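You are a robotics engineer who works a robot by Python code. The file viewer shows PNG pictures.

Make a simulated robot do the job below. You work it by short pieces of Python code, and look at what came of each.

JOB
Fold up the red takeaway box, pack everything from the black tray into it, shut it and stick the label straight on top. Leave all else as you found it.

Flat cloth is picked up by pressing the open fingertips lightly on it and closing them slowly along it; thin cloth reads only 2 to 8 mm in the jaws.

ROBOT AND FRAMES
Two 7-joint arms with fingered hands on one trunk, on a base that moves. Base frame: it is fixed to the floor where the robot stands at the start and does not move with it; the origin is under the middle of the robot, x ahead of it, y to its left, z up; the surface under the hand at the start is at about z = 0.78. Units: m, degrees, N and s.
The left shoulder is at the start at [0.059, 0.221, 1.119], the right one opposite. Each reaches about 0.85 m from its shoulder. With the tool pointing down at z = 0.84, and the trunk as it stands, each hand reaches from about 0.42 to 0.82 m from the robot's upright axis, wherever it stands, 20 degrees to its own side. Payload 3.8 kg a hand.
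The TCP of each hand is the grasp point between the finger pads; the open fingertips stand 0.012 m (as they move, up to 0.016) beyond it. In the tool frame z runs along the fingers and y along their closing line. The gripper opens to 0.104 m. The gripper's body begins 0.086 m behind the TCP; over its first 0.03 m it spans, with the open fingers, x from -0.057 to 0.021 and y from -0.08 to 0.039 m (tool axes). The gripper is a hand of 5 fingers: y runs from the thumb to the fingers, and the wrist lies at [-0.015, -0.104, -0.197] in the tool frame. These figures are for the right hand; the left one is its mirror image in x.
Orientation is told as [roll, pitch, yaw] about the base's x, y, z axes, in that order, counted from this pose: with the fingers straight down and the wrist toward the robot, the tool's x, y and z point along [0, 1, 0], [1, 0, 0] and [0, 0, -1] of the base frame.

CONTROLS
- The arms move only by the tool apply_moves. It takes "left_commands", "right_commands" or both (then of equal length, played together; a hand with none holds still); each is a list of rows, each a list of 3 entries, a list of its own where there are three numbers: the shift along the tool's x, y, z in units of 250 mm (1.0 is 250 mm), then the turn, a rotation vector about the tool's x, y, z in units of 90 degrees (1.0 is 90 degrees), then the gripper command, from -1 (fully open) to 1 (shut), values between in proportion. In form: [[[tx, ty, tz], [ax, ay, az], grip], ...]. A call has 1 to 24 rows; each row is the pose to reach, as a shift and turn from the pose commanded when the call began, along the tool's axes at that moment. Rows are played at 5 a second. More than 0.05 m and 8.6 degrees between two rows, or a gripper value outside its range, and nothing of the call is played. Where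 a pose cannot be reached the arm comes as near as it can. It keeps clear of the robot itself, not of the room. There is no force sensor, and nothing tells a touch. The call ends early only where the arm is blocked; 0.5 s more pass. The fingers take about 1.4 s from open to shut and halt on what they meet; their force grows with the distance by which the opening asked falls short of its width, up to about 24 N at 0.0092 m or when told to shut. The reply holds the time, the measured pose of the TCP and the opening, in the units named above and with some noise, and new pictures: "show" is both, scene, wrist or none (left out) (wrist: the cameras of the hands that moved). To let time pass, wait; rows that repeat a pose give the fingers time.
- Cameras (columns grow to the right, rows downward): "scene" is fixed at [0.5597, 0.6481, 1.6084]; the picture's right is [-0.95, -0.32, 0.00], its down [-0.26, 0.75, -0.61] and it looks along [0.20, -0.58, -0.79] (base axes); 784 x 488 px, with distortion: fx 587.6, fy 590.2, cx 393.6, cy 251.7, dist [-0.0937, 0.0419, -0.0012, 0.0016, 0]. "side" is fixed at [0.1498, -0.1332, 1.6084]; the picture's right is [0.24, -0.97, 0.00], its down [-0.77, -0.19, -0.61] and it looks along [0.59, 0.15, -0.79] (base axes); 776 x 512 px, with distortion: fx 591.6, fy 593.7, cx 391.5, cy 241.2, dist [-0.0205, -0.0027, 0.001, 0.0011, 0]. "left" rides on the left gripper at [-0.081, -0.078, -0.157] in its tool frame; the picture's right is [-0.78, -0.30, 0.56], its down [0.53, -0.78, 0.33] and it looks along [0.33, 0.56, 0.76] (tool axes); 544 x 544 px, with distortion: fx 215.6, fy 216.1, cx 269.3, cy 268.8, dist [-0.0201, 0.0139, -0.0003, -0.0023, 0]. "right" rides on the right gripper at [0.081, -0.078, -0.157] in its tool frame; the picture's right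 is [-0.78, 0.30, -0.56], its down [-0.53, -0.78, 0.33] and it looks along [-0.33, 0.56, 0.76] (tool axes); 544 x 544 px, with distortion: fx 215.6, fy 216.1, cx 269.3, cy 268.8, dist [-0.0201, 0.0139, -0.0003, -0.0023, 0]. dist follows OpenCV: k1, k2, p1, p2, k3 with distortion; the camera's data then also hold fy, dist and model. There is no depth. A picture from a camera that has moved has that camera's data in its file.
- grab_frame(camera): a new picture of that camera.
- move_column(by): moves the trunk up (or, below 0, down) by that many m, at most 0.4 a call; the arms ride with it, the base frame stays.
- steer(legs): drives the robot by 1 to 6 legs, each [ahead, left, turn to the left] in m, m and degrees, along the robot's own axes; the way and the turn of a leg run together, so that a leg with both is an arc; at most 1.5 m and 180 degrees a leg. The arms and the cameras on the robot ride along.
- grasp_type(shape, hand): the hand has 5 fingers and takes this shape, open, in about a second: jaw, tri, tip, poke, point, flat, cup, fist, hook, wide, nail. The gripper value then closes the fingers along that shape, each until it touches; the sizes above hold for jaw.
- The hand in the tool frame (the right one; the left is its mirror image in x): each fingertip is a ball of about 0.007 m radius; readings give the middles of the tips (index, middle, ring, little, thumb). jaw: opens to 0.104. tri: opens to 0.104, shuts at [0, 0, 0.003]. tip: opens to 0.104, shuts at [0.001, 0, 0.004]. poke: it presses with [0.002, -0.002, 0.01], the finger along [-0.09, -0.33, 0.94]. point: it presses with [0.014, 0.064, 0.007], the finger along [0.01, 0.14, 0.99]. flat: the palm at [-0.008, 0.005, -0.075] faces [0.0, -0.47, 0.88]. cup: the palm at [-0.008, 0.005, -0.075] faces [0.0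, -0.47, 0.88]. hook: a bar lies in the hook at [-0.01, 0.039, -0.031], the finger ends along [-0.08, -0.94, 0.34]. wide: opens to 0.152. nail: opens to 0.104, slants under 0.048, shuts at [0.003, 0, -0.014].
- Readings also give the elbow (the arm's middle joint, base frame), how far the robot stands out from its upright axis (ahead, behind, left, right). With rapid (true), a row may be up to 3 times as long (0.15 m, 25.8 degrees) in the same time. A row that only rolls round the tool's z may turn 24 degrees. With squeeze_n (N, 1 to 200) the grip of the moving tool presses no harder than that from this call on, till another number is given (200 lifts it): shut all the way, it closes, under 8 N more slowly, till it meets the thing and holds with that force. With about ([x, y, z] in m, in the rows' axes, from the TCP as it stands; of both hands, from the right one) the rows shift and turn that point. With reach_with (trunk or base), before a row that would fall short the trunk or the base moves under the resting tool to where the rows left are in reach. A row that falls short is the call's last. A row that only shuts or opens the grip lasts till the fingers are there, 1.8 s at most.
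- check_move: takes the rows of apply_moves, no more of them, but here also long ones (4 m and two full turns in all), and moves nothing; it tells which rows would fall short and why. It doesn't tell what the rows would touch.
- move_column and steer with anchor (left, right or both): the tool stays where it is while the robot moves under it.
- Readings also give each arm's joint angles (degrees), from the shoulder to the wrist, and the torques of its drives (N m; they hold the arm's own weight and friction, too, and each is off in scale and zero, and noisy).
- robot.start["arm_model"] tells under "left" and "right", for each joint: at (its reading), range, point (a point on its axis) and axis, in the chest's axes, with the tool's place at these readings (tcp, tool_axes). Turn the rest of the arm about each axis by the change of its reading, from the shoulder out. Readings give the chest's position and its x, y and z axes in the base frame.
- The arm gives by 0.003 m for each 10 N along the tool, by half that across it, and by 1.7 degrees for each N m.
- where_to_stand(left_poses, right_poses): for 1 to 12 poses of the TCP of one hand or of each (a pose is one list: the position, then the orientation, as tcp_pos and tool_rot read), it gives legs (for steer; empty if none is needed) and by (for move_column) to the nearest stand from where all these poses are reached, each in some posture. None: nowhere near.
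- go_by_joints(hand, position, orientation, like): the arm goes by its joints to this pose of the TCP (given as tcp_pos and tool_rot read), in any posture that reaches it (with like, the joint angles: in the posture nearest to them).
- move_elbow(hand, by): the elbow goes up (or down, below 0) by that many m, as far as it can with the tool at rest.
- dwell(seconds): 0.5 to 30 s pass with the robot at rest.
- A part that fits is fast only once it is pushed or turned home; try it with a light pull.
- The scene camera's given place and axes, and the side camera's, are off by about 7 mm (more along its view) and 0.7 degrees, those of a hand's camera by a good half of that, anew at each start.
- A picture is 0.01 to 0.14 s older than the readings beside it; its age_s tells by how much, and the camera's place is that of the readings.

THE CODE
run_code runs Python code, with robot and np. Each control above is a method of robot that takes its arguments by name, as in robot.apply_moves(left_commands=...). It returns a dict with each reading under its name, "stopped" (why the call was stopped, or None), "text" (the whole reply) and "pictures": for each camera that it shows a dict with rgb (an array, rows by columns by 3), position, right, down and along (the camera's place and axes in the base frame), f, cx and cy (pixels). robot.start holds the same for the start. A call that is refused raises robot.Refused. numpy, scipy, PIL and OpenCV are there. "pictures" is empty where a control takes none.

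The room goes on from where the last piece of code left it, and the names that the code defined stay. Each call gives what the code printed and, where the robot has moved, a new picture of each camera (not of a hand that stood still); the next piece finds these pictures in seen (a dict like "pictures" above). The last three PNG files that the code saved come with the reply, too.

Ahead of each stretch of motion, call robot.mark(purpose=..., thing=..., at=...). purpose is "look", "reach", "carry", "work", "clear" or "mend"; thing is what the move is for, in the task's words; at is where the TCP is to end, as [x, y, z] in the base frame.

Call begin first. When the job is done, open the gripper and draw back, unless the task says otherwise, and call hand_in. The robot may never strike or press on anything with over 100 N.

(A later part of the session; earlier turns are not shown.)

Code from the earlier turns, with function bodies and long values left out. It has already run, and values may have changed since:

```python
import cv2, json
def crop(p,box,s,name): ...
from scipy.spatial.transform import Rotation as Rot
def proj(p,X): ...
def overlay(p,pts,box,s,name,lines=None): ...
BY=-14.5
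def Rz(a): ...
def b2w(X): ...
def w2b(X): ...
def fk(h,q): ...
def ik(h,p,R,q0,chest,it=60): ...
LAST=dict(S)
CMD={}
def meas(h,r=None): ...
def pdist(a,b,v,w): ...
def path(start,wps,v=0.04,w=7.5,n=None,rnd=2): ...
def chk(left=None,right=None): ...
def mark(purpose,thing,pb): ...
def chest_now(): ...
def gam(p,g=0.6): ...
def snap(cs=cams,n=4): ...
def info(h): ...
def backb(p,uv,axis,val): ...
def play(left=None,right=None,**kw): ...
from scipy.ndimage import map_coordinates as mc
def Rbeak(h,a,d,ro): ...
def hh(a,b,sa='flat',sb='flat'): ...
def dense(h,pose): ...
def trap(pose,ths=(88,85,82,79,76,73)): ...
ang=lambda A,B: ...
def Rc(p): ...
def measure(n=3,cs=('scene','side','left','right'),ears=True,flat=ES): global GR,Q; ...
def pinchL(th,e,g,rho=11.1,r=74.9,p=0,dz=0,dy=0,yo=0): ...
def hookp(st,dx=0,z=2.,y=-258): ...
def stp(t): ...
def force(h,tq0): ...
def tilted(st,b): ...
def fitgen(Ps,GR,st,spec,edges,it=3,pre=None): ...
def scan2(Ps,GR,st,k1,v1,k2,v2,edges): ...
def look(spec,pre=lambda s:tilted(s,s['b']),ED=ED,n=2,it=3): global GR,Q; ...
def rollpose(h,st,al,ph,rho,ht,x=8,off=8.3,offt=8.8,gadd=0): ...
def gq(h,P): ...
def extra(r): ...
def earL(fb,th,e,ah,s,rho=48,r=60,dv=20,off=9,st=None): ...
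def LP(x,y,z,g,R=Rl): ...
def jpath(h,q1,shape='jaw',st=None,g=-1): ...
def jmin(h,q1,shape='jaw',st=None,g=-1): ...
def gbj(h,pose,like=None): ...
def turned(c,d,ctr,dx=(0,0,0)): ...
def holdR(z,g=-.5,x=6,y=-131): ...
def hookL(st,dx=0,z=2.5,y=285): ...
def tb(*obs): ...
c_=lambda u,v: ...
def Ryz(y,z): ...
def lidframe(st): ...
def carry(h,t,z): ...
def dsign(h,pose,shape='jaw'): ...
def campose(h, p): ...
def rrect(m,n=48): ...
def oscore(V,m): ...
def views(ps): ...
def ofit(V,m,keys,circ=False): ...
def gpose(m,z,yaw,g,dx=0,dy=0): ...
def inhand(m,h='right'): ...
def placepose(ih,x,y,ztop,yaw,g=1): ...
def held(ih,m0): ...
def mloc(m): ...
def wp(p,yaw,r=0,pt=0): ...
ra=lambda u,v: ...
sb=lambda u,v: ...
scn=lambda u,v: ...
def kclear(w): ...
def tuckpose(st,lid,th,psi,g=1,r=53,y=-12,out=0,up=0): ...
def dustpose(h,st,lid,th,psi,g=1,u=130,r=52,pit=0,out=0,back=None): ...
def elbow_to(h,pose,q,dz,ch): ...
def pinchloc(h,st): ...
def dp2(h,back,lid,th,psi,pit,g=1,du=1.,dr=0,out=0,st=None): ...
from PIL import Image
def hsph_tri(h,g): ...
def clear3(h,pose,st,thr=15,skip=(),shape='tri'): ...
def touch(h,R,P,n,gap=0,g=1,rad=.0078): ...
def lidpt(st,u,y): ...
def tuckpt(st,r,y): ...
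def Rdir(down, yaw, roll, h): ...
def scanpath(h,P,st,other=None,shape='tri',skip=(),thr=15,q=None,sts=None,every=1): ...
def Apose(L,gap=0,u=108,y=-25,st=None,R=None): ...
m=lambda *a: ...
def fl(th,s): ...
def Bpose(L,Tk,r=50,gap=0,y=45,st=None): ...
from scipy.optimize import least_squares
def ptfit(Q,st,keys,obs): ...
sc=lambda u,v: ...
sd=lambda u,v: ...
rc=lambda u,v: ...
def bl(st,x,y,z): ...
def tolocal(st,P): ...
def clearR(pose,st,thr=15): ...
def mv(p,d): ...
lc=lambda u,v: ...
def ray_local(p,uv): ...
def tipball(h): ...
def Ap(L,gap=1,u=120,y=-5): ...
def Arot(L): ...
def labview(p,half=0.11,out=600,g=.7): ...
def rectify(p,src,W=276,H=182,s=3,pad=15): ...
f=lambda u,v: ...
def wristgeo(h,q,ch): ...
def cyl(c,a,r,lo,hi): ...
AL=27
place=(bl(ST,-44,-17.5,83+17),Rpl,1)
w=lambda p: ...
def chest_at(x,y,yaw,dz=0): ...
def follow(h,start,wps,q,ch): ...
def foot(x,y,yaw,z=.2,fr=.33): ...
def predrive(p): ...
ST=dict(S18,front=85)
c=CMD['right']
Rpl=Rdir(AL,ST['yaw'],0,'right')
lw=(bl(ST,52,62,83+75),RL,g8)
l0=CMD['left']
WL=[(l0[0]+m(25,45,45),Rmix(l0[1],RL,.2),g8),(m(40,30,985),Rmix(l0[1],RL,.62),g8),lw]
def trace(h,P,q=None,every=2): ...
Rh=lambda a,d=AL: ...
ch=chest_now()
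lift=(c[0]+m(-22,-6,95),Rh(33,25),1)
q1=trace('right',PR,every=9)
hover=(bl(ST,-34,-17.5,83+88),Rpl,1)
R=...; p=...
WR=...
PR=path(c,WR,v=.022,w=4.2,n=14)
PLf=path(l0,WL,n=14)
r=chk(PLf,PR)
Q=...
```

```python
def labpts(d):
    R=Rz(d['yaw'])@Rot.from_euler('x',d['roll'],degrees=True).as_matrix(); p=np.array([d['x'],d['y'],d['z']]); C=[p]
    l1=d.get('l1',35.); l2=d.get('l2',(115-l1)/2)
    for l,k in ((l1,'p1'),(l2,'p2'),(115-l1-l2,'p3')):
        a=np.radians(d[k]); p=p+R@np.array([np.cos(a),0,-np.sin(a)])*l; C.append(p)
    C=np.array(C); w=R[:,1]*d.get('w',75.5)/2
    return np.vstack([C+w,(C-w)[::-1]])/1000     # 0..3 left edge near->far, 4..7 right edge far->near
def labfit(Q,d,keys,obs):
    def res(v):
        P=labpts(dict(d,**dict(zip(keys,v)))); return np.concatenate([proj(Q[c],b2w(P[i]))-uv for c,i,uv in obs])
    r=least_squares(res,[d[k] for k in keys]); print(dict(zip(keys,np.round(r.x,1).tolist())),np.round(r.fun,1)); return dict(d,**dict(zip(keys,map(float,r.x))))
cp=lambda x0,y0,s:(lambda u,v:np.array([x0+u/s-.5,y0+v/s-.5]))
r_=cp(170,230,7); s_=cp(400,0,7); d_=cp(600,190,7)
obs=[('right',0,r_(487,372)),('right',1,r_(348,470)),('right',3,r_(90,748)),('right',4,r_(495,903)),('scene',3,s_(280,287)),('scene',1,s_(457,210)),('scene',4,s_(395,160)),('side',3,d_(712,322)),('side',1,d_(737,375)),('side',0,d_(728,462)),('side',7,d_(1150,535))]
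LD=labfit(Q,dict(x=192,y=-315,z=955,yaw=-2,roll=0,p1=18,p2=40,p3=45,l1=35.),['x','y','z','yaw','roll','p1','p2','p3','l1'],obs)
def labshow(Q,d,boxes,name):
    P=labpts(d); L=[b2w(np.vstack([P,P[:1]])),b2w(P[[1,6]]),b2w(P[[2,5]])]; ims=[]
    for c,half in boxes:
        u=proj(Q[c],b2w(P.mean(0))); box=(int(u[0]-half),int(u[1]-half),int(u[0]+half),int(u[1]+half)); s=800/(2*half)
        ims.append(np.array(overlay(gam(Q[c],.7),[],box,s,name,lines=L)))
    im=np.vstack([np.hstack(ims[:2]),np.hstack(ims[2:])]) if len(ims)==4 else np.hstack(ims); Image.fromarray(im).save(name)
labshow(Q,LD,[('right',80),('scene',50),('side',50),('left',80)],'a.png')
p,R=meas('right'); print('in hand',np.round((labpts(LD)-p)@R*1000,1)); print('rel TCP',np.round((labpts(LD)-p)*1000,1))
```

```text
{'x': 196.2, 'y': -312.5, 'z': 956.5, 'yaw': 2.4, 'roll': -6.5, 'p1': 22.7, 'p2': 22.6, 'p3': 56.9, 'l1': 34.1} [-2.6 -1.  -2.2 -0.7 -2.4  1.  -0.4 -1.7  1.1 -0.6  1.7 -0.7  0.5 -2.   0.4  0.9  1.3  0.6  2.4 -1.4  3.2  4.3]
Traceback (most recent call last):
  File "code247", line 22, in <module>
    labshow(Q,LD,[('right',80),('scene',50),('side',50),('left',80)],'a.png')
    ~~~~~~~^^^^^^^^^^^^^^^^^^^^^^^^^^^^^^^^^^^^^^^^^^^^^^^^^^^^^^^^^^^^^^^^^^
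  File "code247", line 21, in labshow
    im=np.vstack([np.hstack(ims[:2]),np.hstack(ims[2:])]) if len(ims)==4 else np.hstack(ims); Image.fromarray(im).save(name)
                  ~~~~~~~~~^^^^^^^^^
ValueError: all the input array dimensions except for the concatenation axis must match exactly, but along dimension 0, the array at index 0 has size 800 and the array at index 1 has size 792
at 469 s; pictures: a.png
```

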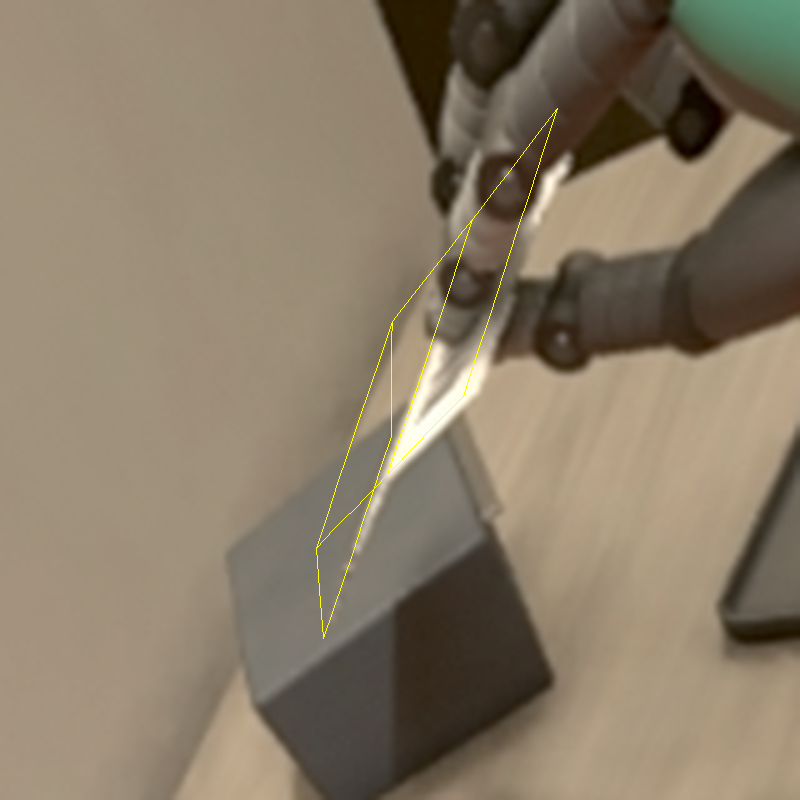

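```python
u=proj(Q['left'],b2w(labpts(LD).mean(0))); l_=cp(int(u[0]-80),int(u[1]-80),5)
obs2=[o for o in obs if not (o[0]=='side' and o[1]==7)]+[('left',0,l_(484,390)),('left',1,l_(388,478)),('left',3,l_(326,635)),('left',7,l_(573,157))]
LD=labfit(Q,dict(LD,p2=40,p3=45,roll=0),['x','y','z','yaw','roll','p1','p2','p3','l1'],obs2)
def labshow(Q,d,boxes,name,extra=[]):
    P=labpts(d); L=[b2w(np.vstack([P,P[:1]])),b2w(P[[1,6]]),b2w(P[[2,5]])]+[b2w(e) for e in extra]; ims=[]
    for c,half in boxes:
        u=np.round(proj(Q[c],b2w(P.mean(0)))).astype(int); box=(u[0]-half,u[1]-half,u[0]+half,u[1]+half); s=800/(2*half); print(c,box,s)
        ims.append(np.array(overlay(gam(Q[c],.7),[],box,s,name,lines=L).resize((800,800))))
    im=np.vstack([np.hstack(ims[:2]),np.hstack(ims[2:])]) if len(ims)==4 else np.hstack(ims); Image.fromarray(im).save(name)
labshow(Q,LD,[('right',80),('scene',50),('side',50),('left',80)],'a.png')
p,R=meas('right'); print('in hand',np.round((labpts(LD)-p)@R*1000,1)); print('rel TCP',np.round((labpts(LD)-p)*1000,1))
```

```text
{'x': 193.8, 'y': -313.8, 'z': 951.6, 'yaw': 1.1, 'roll': -2.0, 'p1': 18.8, 'p2': 15.6, 'p3': 62.2, 'l1': 35.6} [-2.   1.8 -2.1  0.  -2.2 -2.1 -1.4  0.9  1.6 -1.   1.5 -0.8  1.6 -0.1 -0.3  0.2  1.7  0.6  2.3  0.5 -2.1  1.7 -0.1 -0.7 -0.9  0.1  1.8 -4.1]
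right (np.int64(159), np.int64(244), np.int64(319), np.int64(404)) 5.0
scene (np.int64(418), np.int64(-28), np.int64(518), np.int64(72)) 8.0
side (np.int64(683), np.int64(200), np.int64(783), np.int64(300)) 8.0
left (np.int64(214), np.int64(12), np.int64(374), np.int64(172)) 5.0
in hand [[ 38.4  -3.6 -13.9]
 [ 40.   -5.9  21.6]
 [ 41.9  -6.4  61.3]
 [ 42.  -35.4  88.3]
 [-33.3 -32.3  91.9]
 [-33.4  -3.2  64.9]
 [-35.3  -2.8  25.3]
 [-36.9  -0.5 -10.2]]
rel TCP [[-12.9  38.9  -0.2]
 [ 20.9  39.2 -11.6]
 [ 59.1  39.6 -22.3]
 [ 77.6  38.7 -57.4]
 [ 79.1 -36.7 -54.7]
 [ 60.6 -35.9 -19.7]
 [ 22.3 -36.2  -9. ]
 [-11.4 -36.5   2.5]]
at 469 s; pictures: a.png
```

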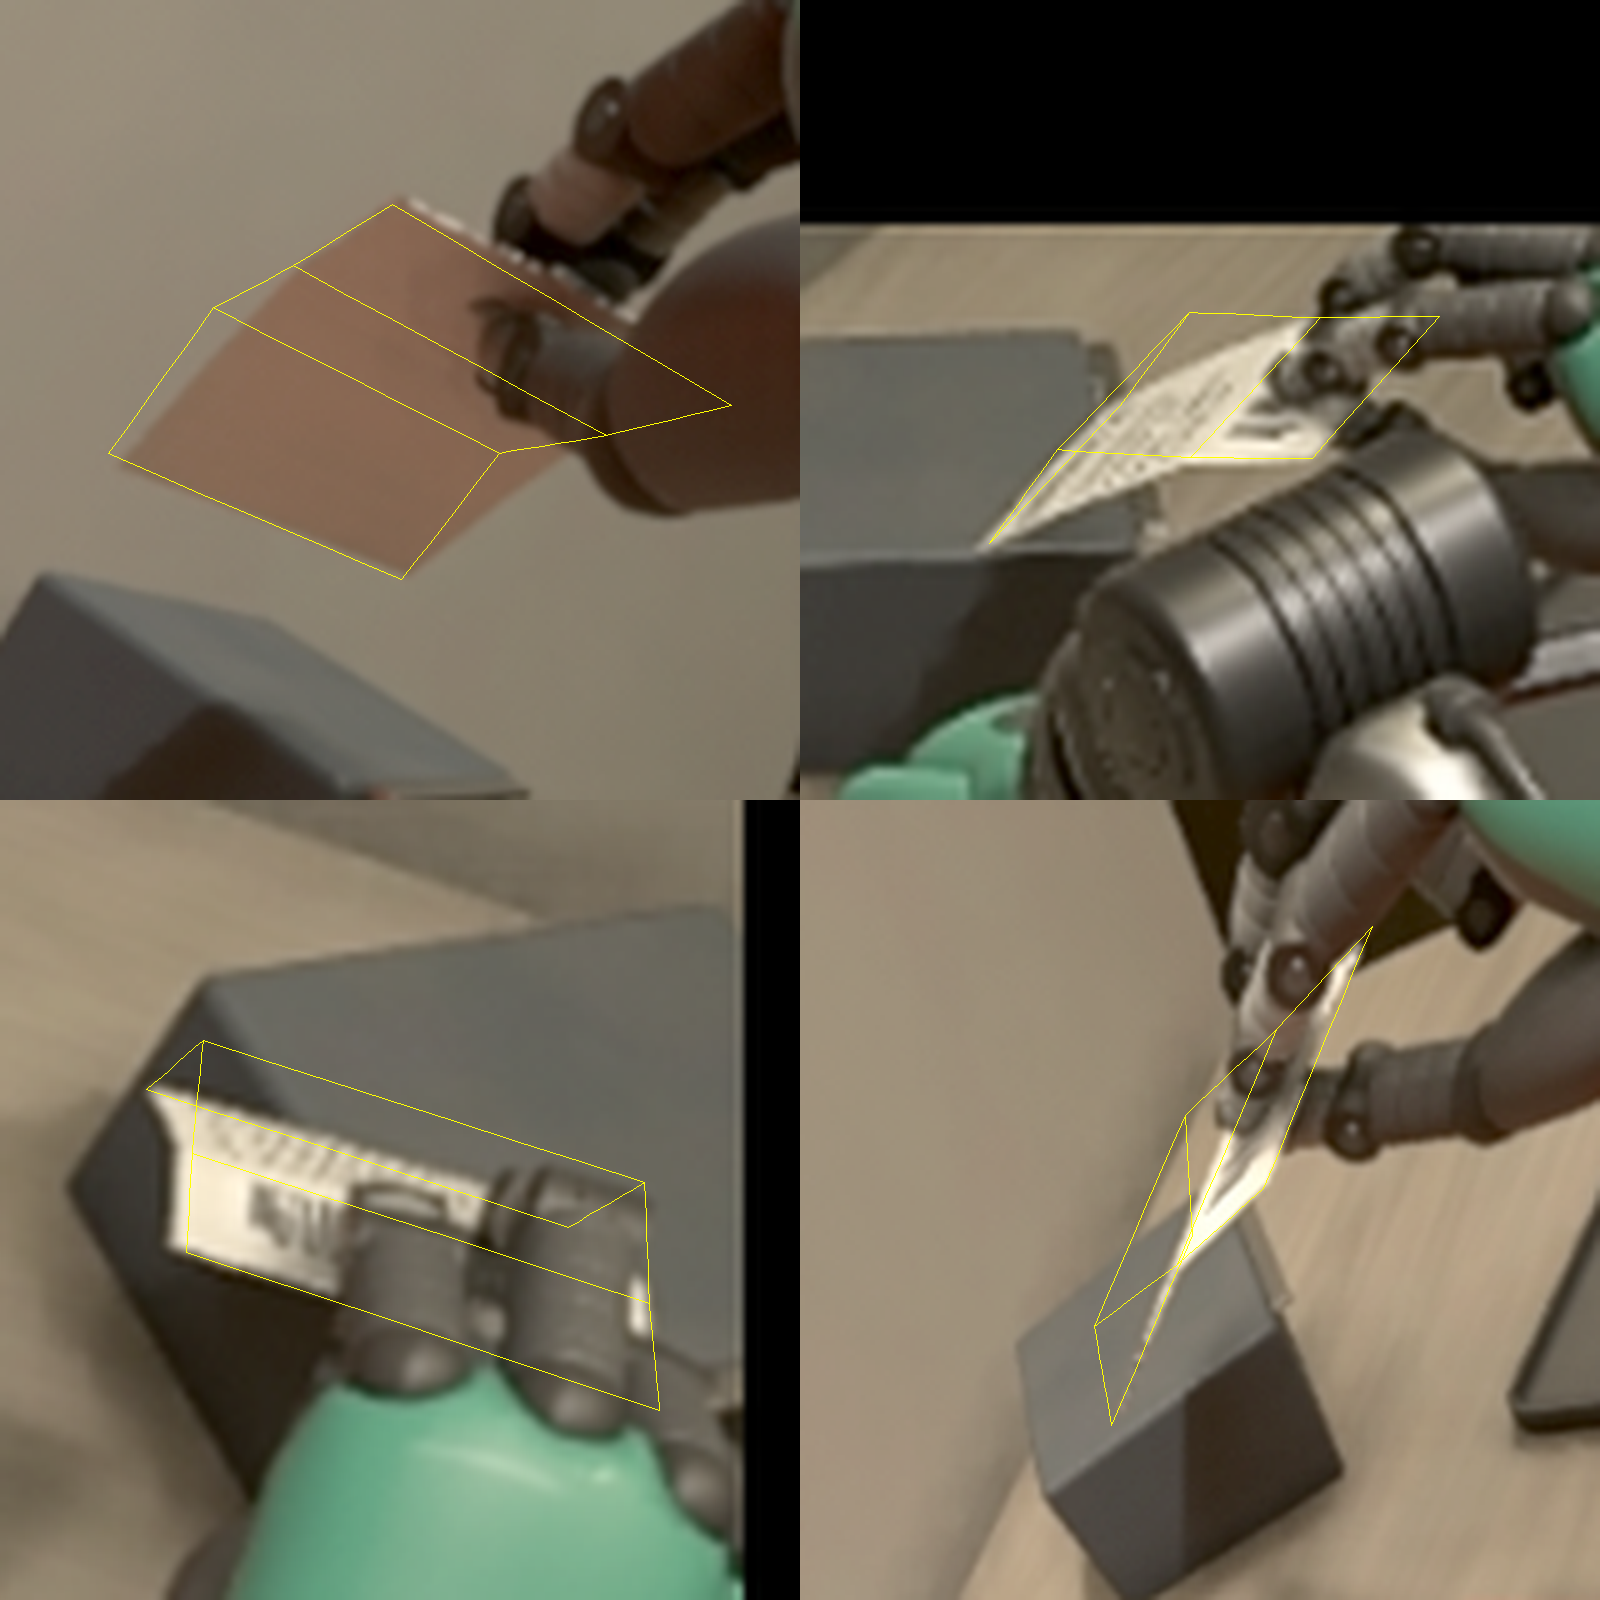

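```python
c=CMD['right']; AP=21
Rpl=Rdir(AP,ST['yaw']-2,0,'right')
hover=(bl(ST,-15,-17.5,166),Rpl,1)
WR=[(m(135,-235,966),Rh(-4,17),1),(hover[0]+m(14,-22,14),Rpl,1),hover]
PR=path(c,WR,v=.028,w=5); trace('right',PR)
print([clear3('right',p,ST,40) for p in PR],[hh(CMD['left'],p,'jaw','jaw') for p in PR])
r=chk(right=PR)
if 'every row is in reach' in r['text']:
    mark('carry','label',bl(ST,-39,-17.5,107)); play(right=PR); info('right')
    Q=snap(n=6)
    p0_,R0_=p,R; p,R=meas('right'); e=p+m(-12,0,4)
    LD=dict(LD,x=e[0]*1000,y=e[1]*1000,z=e[2]*1000,yaw=-2,roll=-2,p1=25,p2=45,p3=50)
    TG=np.array([bl(ST,x,y,83.5) for x,y in ((-57.5,20.2),(57.5,20.2),(57.5,-55.2),(-57.5,-55.2),(-57.5,20.2))])
    labshow(Q,LD,[('right',80),('scene',50),('side',60),('left',100)],'a.png',[TG])
```

```text
0 [ 187 -295  956] [ 13   3 -10 105  81  24 -87] e0 elb [-0.33 -0.43  0.83] wr [-0.03 -0.3   0.91]
2 [ 152 -253  962] [ 10  -4 -14 109  80  27 -95] e0 elb [-0.35 -0.39  0.83] wr [-0.07 -0.25  0.92]
4 [ 119 -209  964] [  7  -9 -21 111  77  32 -99] e0 elb [-0.37 -0.37  0.84] wr [-0.1  -0.21  0.93]
6 [  89 -163  963] [   5  -14  -28  109   73   37 -101] e0 elb [-0.39 -0.35  0.84] wr [-0.13 -0.16  0.93]
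8 [  59 -117  958] [   4  -17  -34  105   68   43 -101] e0 elb [-0.4  -0.33  0.85] wr [-0.16 -0.11  0.93]
9 [ 46 -96 948] [  4 -18 -37 101  66  47 -99] e0 elb [-0.4  -0.32  0.85] wr [-0.18 -0.09  0.92]
max joint step 5
[{'eFR': 'cam 38', 'oR': 'cam 36', 'iR': 'cam 36'}, {'front': 'wrist 39', 'oR': 'wrist 36'}, {'front': 'wrist 29', 'eFR': 'wrist 31', 'oR': 'wrist 28', 'iR': 'wrist 33'}, {'front': 'wrist 29', 'eFR': 'wrist 31', 'oR': 'wrist 31', 'iR': 'wrist 35'}, {'front': 'wrist 38'}, {}, {}, {}, {}, {}] [180, 173, 168, 159, 138, 119, 101, 88, 81, 78]
every row is in reach
right fingertips at the last pose, as now bent (base frame): [[0.633, -0.22, 0.949], [0.627, -0.237, 0.951], [0.557, -0.23, 0.966], [0.549, -0.239, 0.966], [0.625, -0.226, 0.94]]
left p [115.6 -20.3 942.5] rpy [ -0.1  -0.2 -40. ] err [-1.1 -0.1  3. ] [-0.2 -0.1 -0. ] gap 0.0079 tri q [73, 24, -43, 78, 66, -79, -15]
right p [ 46.8 -95.7 943. ] rpy [ -0.6 -69.   -4.2] err [ 1.1  0.4 -4.5] [-0.2  0.   0.2] gap 0.0007 tri q [26, 3, -56, 101, 94, 73, -104]
right tips_tool [[8.9, 3.9, 3.4], [-9.1, 5.6, 3.1], [-24.9, -4.2, -65.9], [-37.5, -5.7, -69.4], [0.9, -6.6, 2.3]] 
   tips [[52.1, -87.2, 945.4], [50.9, -105.2, 947.2], [-18.1, -115.3, 962.8], [-22.9, -127.5, 962.7], [46.6, -94.9, 936.0]] 
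   tq [7.97, -5.13, 2.25, 6.58, -1.01, -0.34, 0.06]
right (np.int64(161), np.int64(247), np.int64(321), np.int64(407)) 5.0
scene (np.int64(440), np.int64(60), np.int64(540), np.int64(160)) 8.0
side (np.int64(489), np.int64(221), np.int64(609), np.int64(341)) 6.666666666666667
left (np.int64(250), np.int64(152), np.int64(450), np.int64(352)) 4.0
at 472 s; pictures: scene, right, side, a.png
```

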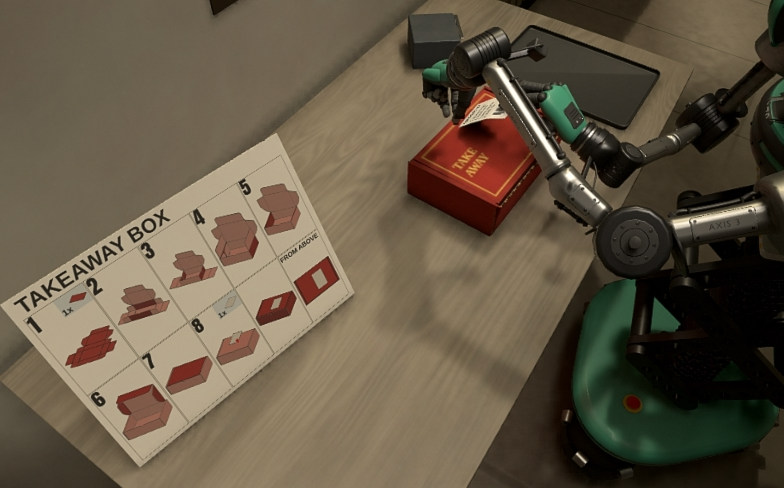

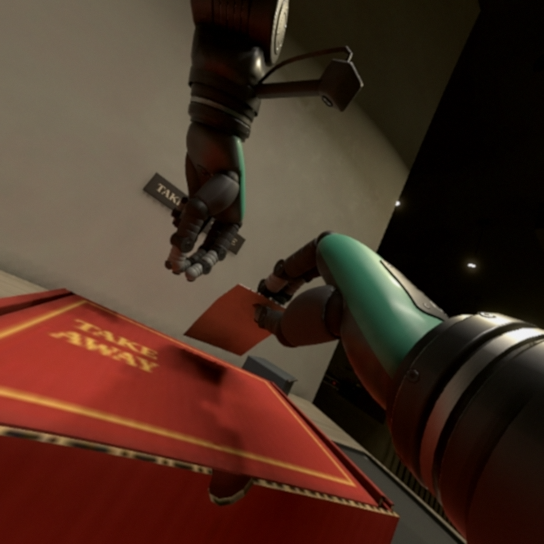

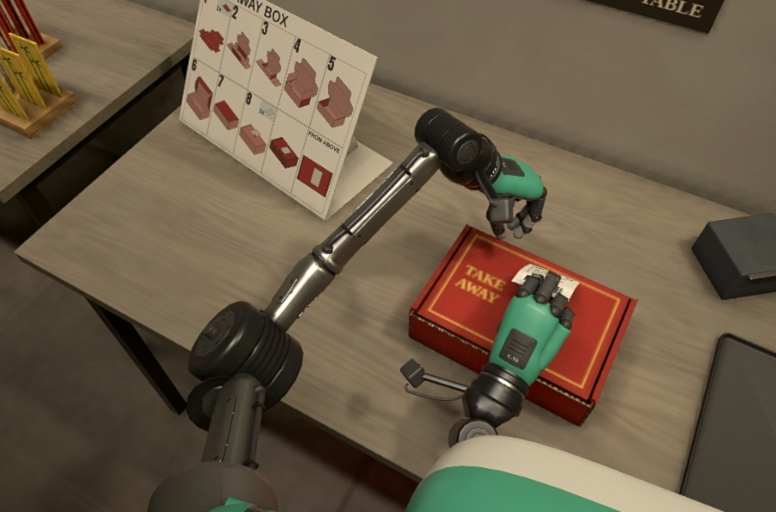

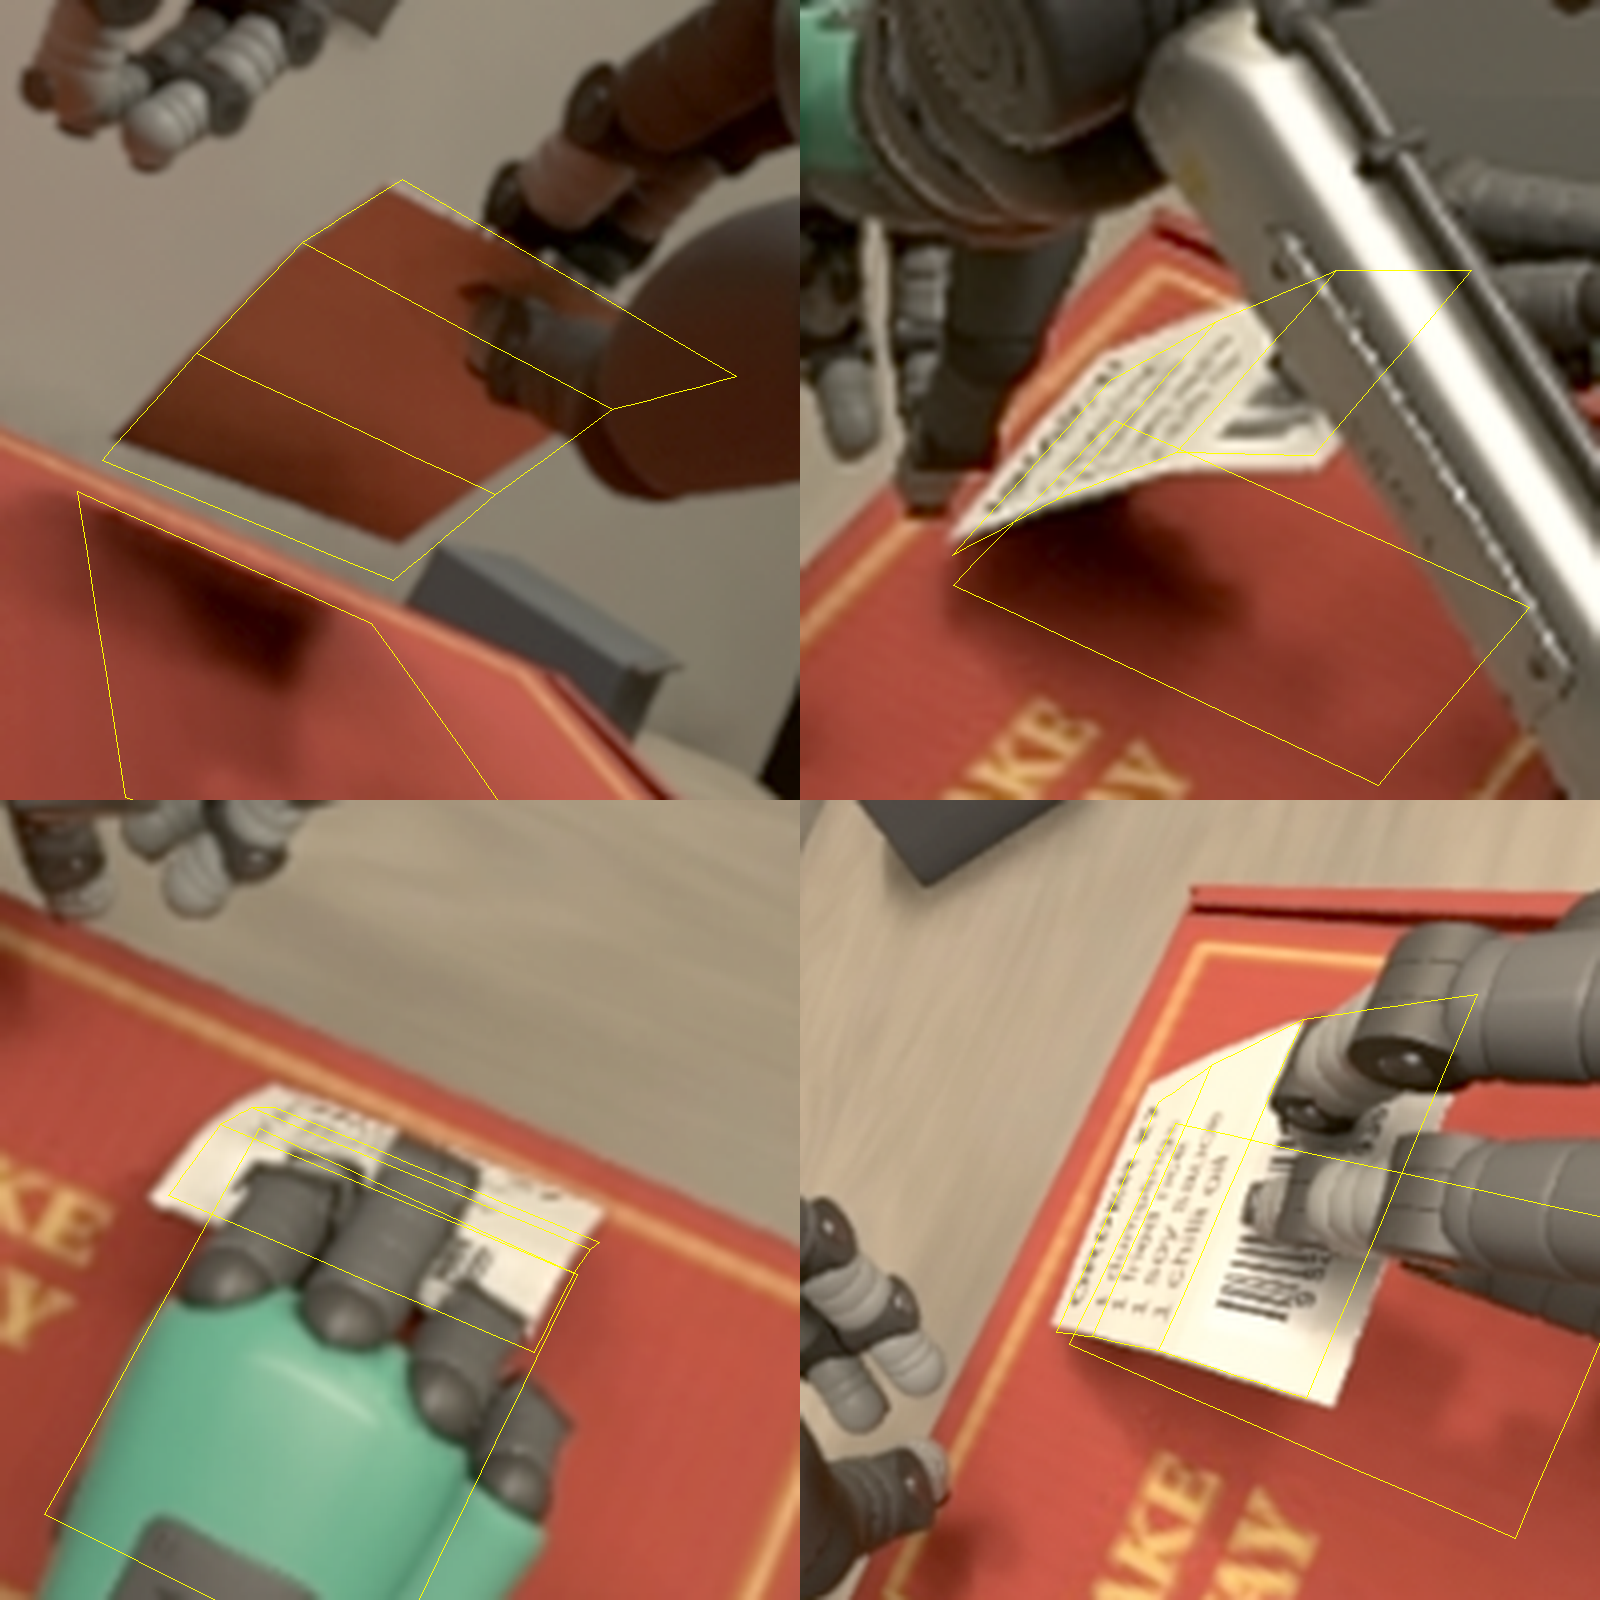

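```python
r_=cp(161,247,5); s_=cp(440,60,8); d_=cp(489,221,800/120); l_=cp(250,152,4)
obs=[('right',0,r_(385,183)),('right',3,r_(108,437)),('right',4,r_(402,545)),('scene',3,s_(148,540)),('scene',4,s_(305,350)),('scene',1,s_(375,467)),('scene',0,s_(525,468)),
('side',3,d_(277,283)),('side',0,d_(147,397)),('side',4,d_(605,410)),('left',3,l_(250,525)),('left',4,l_(350,285)),('left',0,l_(535,607)),('left',6,l_(500,222))]
def tie(d): return dict(d,p3=d['p2']+4)
def labfit2(Q,d,keys,obs):
    def res(v):
        P=labpts(tie(dict(d,**dict(zip(keys,v))))); return np.concatenate([proj(Q[c],b2w(P[i]))-uv for c,i,uv in obs])
    r=least_squares(res,[d[k] for k in keys]); print(dict(zip(keys,np.round(r.x,1).tolist())),np.round(r.fun,1)); return tie(dict(d,**dict(zip(keys,map(float,r.x)))))
LD=labfit2(Q,dict(LD,w=75.5),['x','y','z','yaw','roll','p1','p2','l1','w'],obs)
# refine by edges
def subedge(p,a,b,hw=3,n=14,skip=.12,mode='step'):
    im=cv2.GaussianBlur(p['rgb'].astype(np.float32),(0,0),.7)[...,1]; out=[]
    for t in np.linspace(skip,1-skip,n):
        X=a+(b-a)*t; u=proj(p,b2w(X)); d=proj(p,b2w(X+(b-a)*.01))-u; nr=np.array([d[1],-d[0]])/np.linalg.norm(d); s=np.linspace(-hw,hw,8*hw+1)
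        v=mc(im,[u[1]+nr[1]*s,u[0]+nr[0]*s],order=3); g=np.abs(np.gradient(v)) if mode=='step' else v-np.median(v)
        k=g.argmax(); w_=np.clip(g-g[k]*.6,0,None); out.append((u+nr*(w_@s/w_.sum()),g[k]))
    return out
print('label corners, box-local',np.round([tolocal(ST,x) for x in labpts(LD)],1))
# lid frame lines in each camera
for c in ('left','side','scene'):
    for nm,a,b in (('back',(78.5,110),(78.5,-110)),('left',(70,114),(-65,114)),('front',(-76,110),(-76,-110)),('right',(70,-114),(-65,-114))):
        def lz(x,y): return bl(ST,x,y,84.25-(91-x)*np.radians(ST['lid']-90))
        E=subedge(Q[c],lz(*a),lz(*b),hw=4,n=30,skip=.02,mode='ridge'); pts=[]
        for uv,g in E:
            col=Q[c]['rgb'][int(np.clip(round(uv[1]),0,Q[c]['rgb'].shape[0]-1)),int(np.clip(round(uv[0]),0,Q[c]['rgb'].shape[1]-1))].astype(float)
            if g>15 and col[0]>1.25*col[1] and col[1]>1.3*col[2]:
                X=backb(Q[c],uv,2,.865); X=backb(Q[c],uv,2,lz(*tolocal(ST,X)[:2])[2]); pts.append(tolocal(ST,X)[:2])
        pts=np.array(pts)
        if len(pts)>7:
            i=0 if nm in('back','front') else 1; k=np.polyfit(pts[:,1-i],pts[:,i],1); print(c,nm,len(pts),'pos %.1f'%k[1],'yaw %.2f'%(np.degrees(k[0])*(-1 if i==0 else 1)),'rms %.2f'%np.std(pts[:,i]-np.polyval(k,pts[:,1-i])))
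labshow(Q,LD,[('right',80),('scene',50),('side',60),('left',100)],'a.png',[TG])
```

```text
{'x': 31.5, 'y': -94.3, 'z': 947.0, 'yaw': -1.2, 'roll': -4.2, 'p1': 24.0, 'p2': 41.0, 'l1': 38.6, 'w': 75.9} [ 2.5  0.1  0.8  0.3  0.7  0.7 -0.1 -0.1 -0.   0.4  0.1 -0.4 -0.1  0.4  0.3  1.1  0.9  2.1  0.9  0.8 -1.1  0.6 -1.7  1.  -1.8  2.5 -0.1 -0. ]
label corners, box-local [[-30.3  21.4 162.7]
 [  4.9  21.4 147.1]
 [ 33.8  20.4 122.1]
 [ 60.9  19.3  95.1]
 [ 63.2 -56.4 100.6]
 [ 36.1 -55.3 127.6]
 [  7.2 -54.3 152.6]
 [-28.  -54.3 168.2]]
left back 26 pos 75.5 yaw 0.22 rms 0.21
left left 30 pos 112.5 yaw 0.22 rms 0.03
left front 18 pos -78.1 yaw -0.06 rms 0.02
left right 11 pos -116.1 yaw 0.08 rms 0.02
side back 23 pos 77.0 yaw 0.13 rms 0.55
side left 30 pos 115.6 yaw 0.22 rms 0.03
side front 19 pos -78.1 yaw 0.18 rms 0.03
side right 30 pos -114.5 yaw 0.19 rms 0.02
scene back 20 pos 76.0 yaw -0.46 rms 2.50
scene left 30 pos 117.5 yaw -0.06 rms 0.07
scene front 17 pos -78.0 yaw 0.11 rms 0.12
right (np.int64(162), np.int64(245), np.int64(322), np.int64(405)) 5.0
scene (np.int64(440), np.int64(59), np.int64(540), np.int64(159)) 8.0
side (np.int64(488), np.int64(220), np.int64(608), np.int64(340)) 6.666666666666667
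left (np.int64(249), np.int64(152), np.int64(449), np.int64(352)) 4.0
at 472 s; pictures: a.png
```

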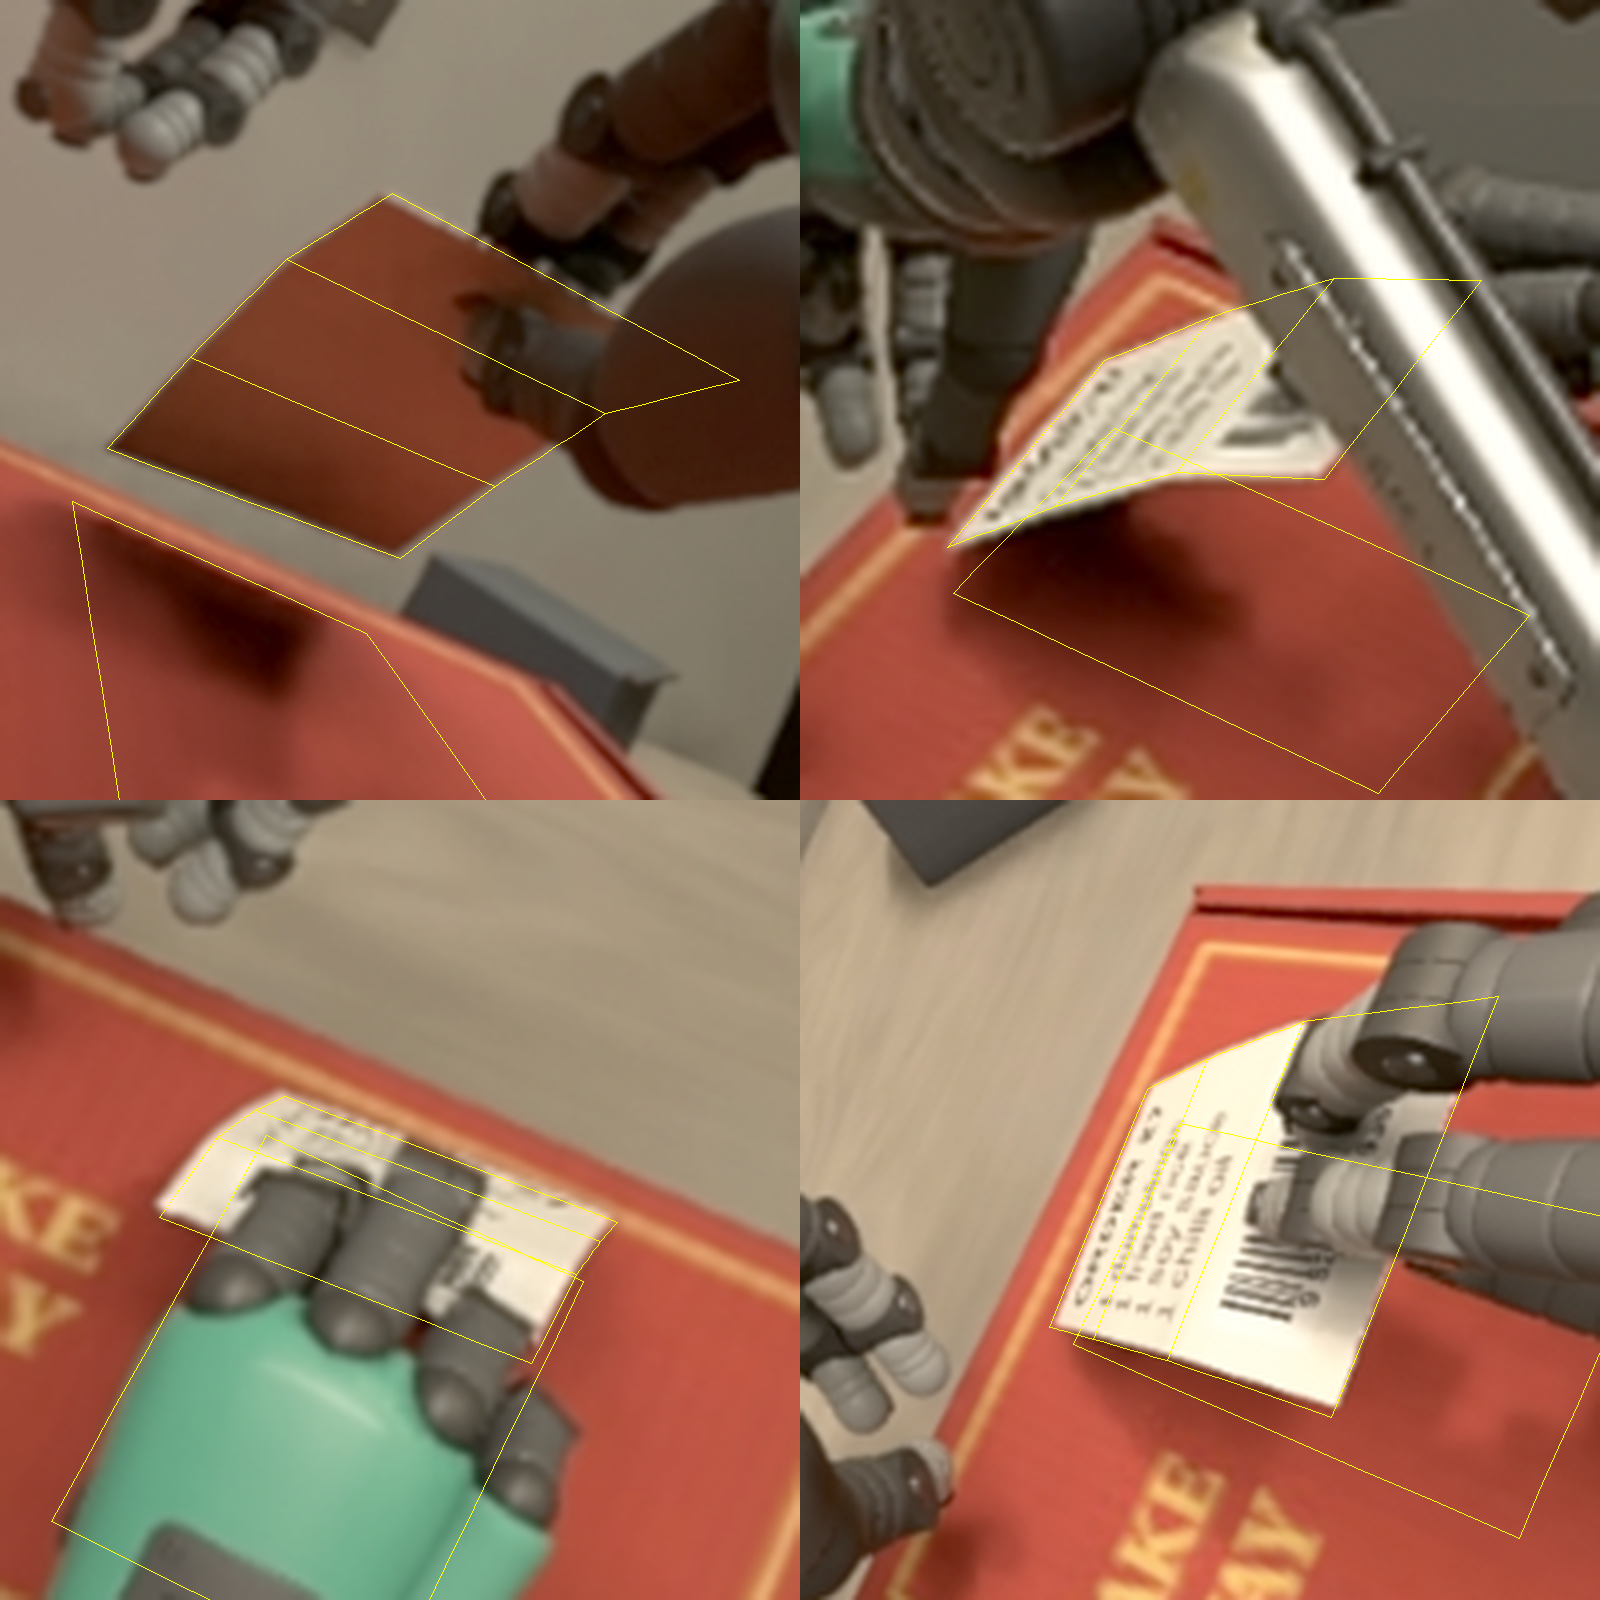

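```python
def ray(p,uv):
    o=w2b(p['position']); X=backb(p,uv,2,o[2]-.1); d=X-o; d/=np.linalg.norm(d)
    return d if d@(w2b(p['position']+p['along'])-o)>0 else -d
def edgeplane(p,a,b,t0,t1,hw=3):
    E=subedge(p,a+(b-a)*t0,a+(b-a)*t1,hw=hw,n=20,skip=0); D=np.array([ray(p,uv) for uv,g in E])
    for k in range(2):
        n=np.linalg.svd(D)[2][-1]; r=np.abs(D@n); D=D[r<=max(np.percentile(r,85),1e-5)]
    n=np.linalg.svd(D)[2][-1]; return n,np.std(D@n)*p['f'],np.degrees(np.arccos(D[0]@D[-1]))*p['f']*np.pi/180
def axisfit(Q,d,spec):
    P=labpts(d); N=[];W=[]
    for c,i,j,t0,t1 in spec:
        n,rms,L=edgeplane(Q[c],P[i],P[j],t0,t1); N.append(n); W.append(L/60); print(c,i,j,np.round(n,3),'rms %.2f len %.0f'%(rms,L))
    N=np.array(N); a=np.linalg.svd(N*np.array(W)[:,None])[2][-1]; a*=np.sign(a[1]); print('res deg',np.round(np.degrees(N@a),2))
    yaw=np.degrees(np.arctan2(-a[0],a[1])); roll=np.degrees(np.arcsin(a[2])); print('yaw %.2f roll %.2f'%(yaw,roll)); return yaw,roll
yw,rl=axisfit(Q,LD,[('right',3,4,.06,.94),('left',3,4,.06,.94),('scene',3,4,.25,.92),('left',0,7,.04,.25),('right',0,7,.05,.2),('side',3,4,.05,.33)])
```

```text
Traceback (most recent call last):
  File "code20", line 4, in backb
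    d=ray(p,uv)@Rz(BY); o=w2b(p['position']); t=(val-o[axis])/d[:,axis]; return (o+d*t[:,None]).squeeze()
      ~~~^^^^^^
  File "code251", line 2, in ray
    o=w2b(p['position']); X=backb(p,uv,2,o[2]-.1); d=X-o; d/=np.linalg.norm(d)
  File "code8", line 5, in w2b
    def w2b(X): return (np.asarray(X,float)-BO)@Rz(BY)
                                                ~~^^^^
  File "code8", line 3, in Rz
    def Rz(a): return Rot.from_euler('z',a,degrees=True).as_matrix()
                      ~~~~~~~~~~~~~~^^^^^^^^^^^^^^^^^^^^
RecursionError: maximum recursion depth exceeded
at 472 s; pictures: none, as the robot has not moved
```

```python
print(Q['left'].keys())
def ray(p,uv):
    uv=np.atleast_2d(np.asarray(uv,float)); K=np.array([[p['f'],0,p['cx']],[0,p.get('fy',p['f']),p['cy']],[0,0,1]])
    n=cv2.undistortPointsIter(uv[:,None,:],K,np.array(p['dist'],float),None,None,(cv2.TERM_CRITERIA_COUNT,30,0))[:,0]
    d=n[:,:1]*np.array(p['right'])+n[:,1:]*np.array(p['down'])+np.array(p['along']); return d/np.linalg.norm(d,axis=1)[:,None]
for c in Q:
    X=np.array([.1,-.05,.87]); print(c,np.round((backb(Q[c],proj(Q[c],b2w(X)),2,.87)-X)*1000,3))
def edgeplane(p,a,b,t0,t1,hw=3):
    E=subedge(p,a+(b-a)*t0,a+(b-a)*t1,hw=hw,n=20,skip=0); D=ray(p,[uv for uv,g in E])@Rz(BY)
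    for k in range(2):
        n=np.linalg.svd(D)[2][-1]; r=np.abs(D@n); D=D[r<=max(np.percentile(r,85),1e-5)]
    n=np.linalg.svd(D)[2][-1]; return n,np.std(D@n)*p['f'],np.arccos(D[0]@D[-1])*p['f']
yw,rl=axisfit(Q,LD,[('right',3,4,.06,.94),('left',3,4,.06,.94),('scene',3,4,.25,.92),('left',0,7,.04,.25),('right',0,7,.05,.2),('side',3,4,.05,.33)])
```

```text
dict_keys(['position', 'right', 'down', 'along', 'f', 'cx', 'cy', 'fy', 'dist', 'model', 'age_s', 'rgb'])
scene [0.089 0.042 0.   ]
side [ 0.026 -0.014  0.   ]
left [0.013 0.005 0.   ]
right [-0.026  0.009  0.   ]
right 3 4 [0.203 0.069 0.977] rms 0.07 len 50
left 3 4 [0.882 0.018 0.471] rms 0.09 len 46
scene 3 4 [-0.891  0.015 -0.454] rms 0.10 len 15
left 0 7 [0.982 0.007 0.189] rms 0.03 len 21
right 0 7 [-0.082  0.109  0.991] rms 0.05 len 11
side 3 4 [-0.793 -0.039 -0.608] rms 0.09 len 14
res deg [-0.07  0.02  1.78  0.72  1.82 -0.5 ]
yaw -1.19 roll -4.36
at 472 s; pictures: none, as the robot has not moved
```

```python
BYAW=ST['yaw']+.15
P=labpts(LD); F=(P[3]+P[4])/2; p,R=meas('right')
Rcor=Rz(BYAW)@(Rz(yw)@Rot.from_euler('x',rl,degrees=True).as_matrix()).T
Ft=bl(ST,58.5,-17.5,88.5)
tgt=(Ft+Rcor@(p-F),Rcor@R,1); print(np.round(tolocal(ST,tgt[0]),1),np.round((tgt[0]-CMD['right'][0])*1000,1))
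play(right=path(CMD['right'],[tgt],n=3))
Q=snap(n=8); p2,R2=meas('right')
e=p2+R2@R.T@(m(LD['x'],LD['y'],LD['z'])-p); LD=dict(LD,x=e[0]*1000,y=e[1]*1000,z=e[2]*1000,yaw=BYAW,roll=0)
def labedgefit(Q,d,spec,keys,it=2,tied=True):
    for k in range(it):
        P=labpts(d); data=[]
        for c,i,j,t0,t1 in spec:
            E=subedge(Q[c],P[i]+(P[j]-P[i])*t0,P[i]+(P[j]-P[i])*t1,hw=3 if k==0 else 2,n=8,skip=0); data.append((c,i,j,np.array([uv for uv,g in E])))
        f=(lambda v:tie(dict(d,**dict(zip(keys,v))))) if tied else (lambda v:dict(d,**dict(zip(keys,v))))
        def res(v):
            P=labpts(f(v)); out=[]
            for c,i,j,U in data:
                a,b=proj(Q[c],b2w(P[[i,j]])); t=(b-a)/np.linalg.norm(b-a); out.append((U-a)@np.array([t[1],-t[0]]))
            return np.concatenate(out)
        r=least_squares(res,[d[k_] for k_ in keys],loss='soft_l1',f_scale=.5); d={k_:float(v) for k_,v in f(r.x).items()}
    print({k_:round(d[k_],1) for k_ in keys},'rms %.2f'%r.fun.std()); return d
SP=[('right',3,4,.06,.94),('right',2,3,.1,.9),('right',1,2,.1,.9),('right',0,1,.1,.9),('right',4,5,.1,.9),('left',3,4,.06,.94),('left',0,7,.04,.25),('left',0,1,.1,.9),('left',1,2,.1,.9),('left',2,3,.1,.9),('left',4,5,.1,.9),('scene',3,4,.3,.92),('scene',2,3,.1,.9),('scene',1,2,.1,.9),('scene',0,1,.1,.9)]
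LD=labedgefit(Q,LD,SP,['x','y','z','yaw','roll','p1','p2'])
yw,rl=axisfit(Q,LD,[('right',3,4,.06,.94),('left',3,4,.06,.94),('left',0,7,.04,.25)])
print('label corners, box-local',np.round([tolocal(ST,x) for x in labpts(LD)[[0,3,4,7]]],1),'TCP',np.round(tolocal(ST,p2),1))
labshow(Q,LD,[('right',80),('scene',50),('side',60),('left',100)],'a.png',[TG])
```

```text
[-17.3 -18.7 152.2] [ -2.4  -1.1 -13.8]
left p [115.6 -20.3 942.6] rpy [ -0.1  -0.2 -40. ] err [-1.1 -0.1  3.1] [-0.2 -0.1 -0. ] gap 0.0079 tri q [73, 24, -43, 78, 66, -79, -15]
right p [ 43.9 -97.2 933. ] rpy [ 10.1 -68.4 -15.5] err [ 0.7 -0.  -0.7] [-0.4  0.1  0.3] gap 0.0007 tri q [25, 2, -56, 99, 92, 76, -99]
{'x': 28.9, 'y': -97.7, 'z': 940.5, 'yaw': -1.0, 'roll': -0.1, 'p1': 25.0, 'p2': 43.3} rms 0.86
right 3 4 [0.206 0.002 0.979] rms 0.09 len 47
left 3 4 [-0.891  0.032 -0.452] rms 0.08 len 44
left 0 7 [ 0.984 -0.03   0.175] rms 0.03 len 19
res deg [0.02 0.09 0.39]
yaw -2.25 roll -0.56
label corners, box-local [[-33.   18.  158.9]
 [ 55.6  21.   88.3]
 [ 58.3 -54.8  88.4]
 [-30.3 -57.9 159.1]] TCP [-16.6 -18.7 151.5]
right (np.int64(163), np.int64(244), np.int64(323), np.int64(404)) 5.0
scene (np.int64(441), np.int64(63), np.int64(541), np.int64(163)) 8.0
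side (np.int64(487), np.int64(226), np.int64(607), np.int64(346)) 6.666666666666667
left (np.int64(255), np.int64(155), np.int64(455), np.int64(355)) 4.0
at 473 s; pictures: scene, right, side, a.png
```

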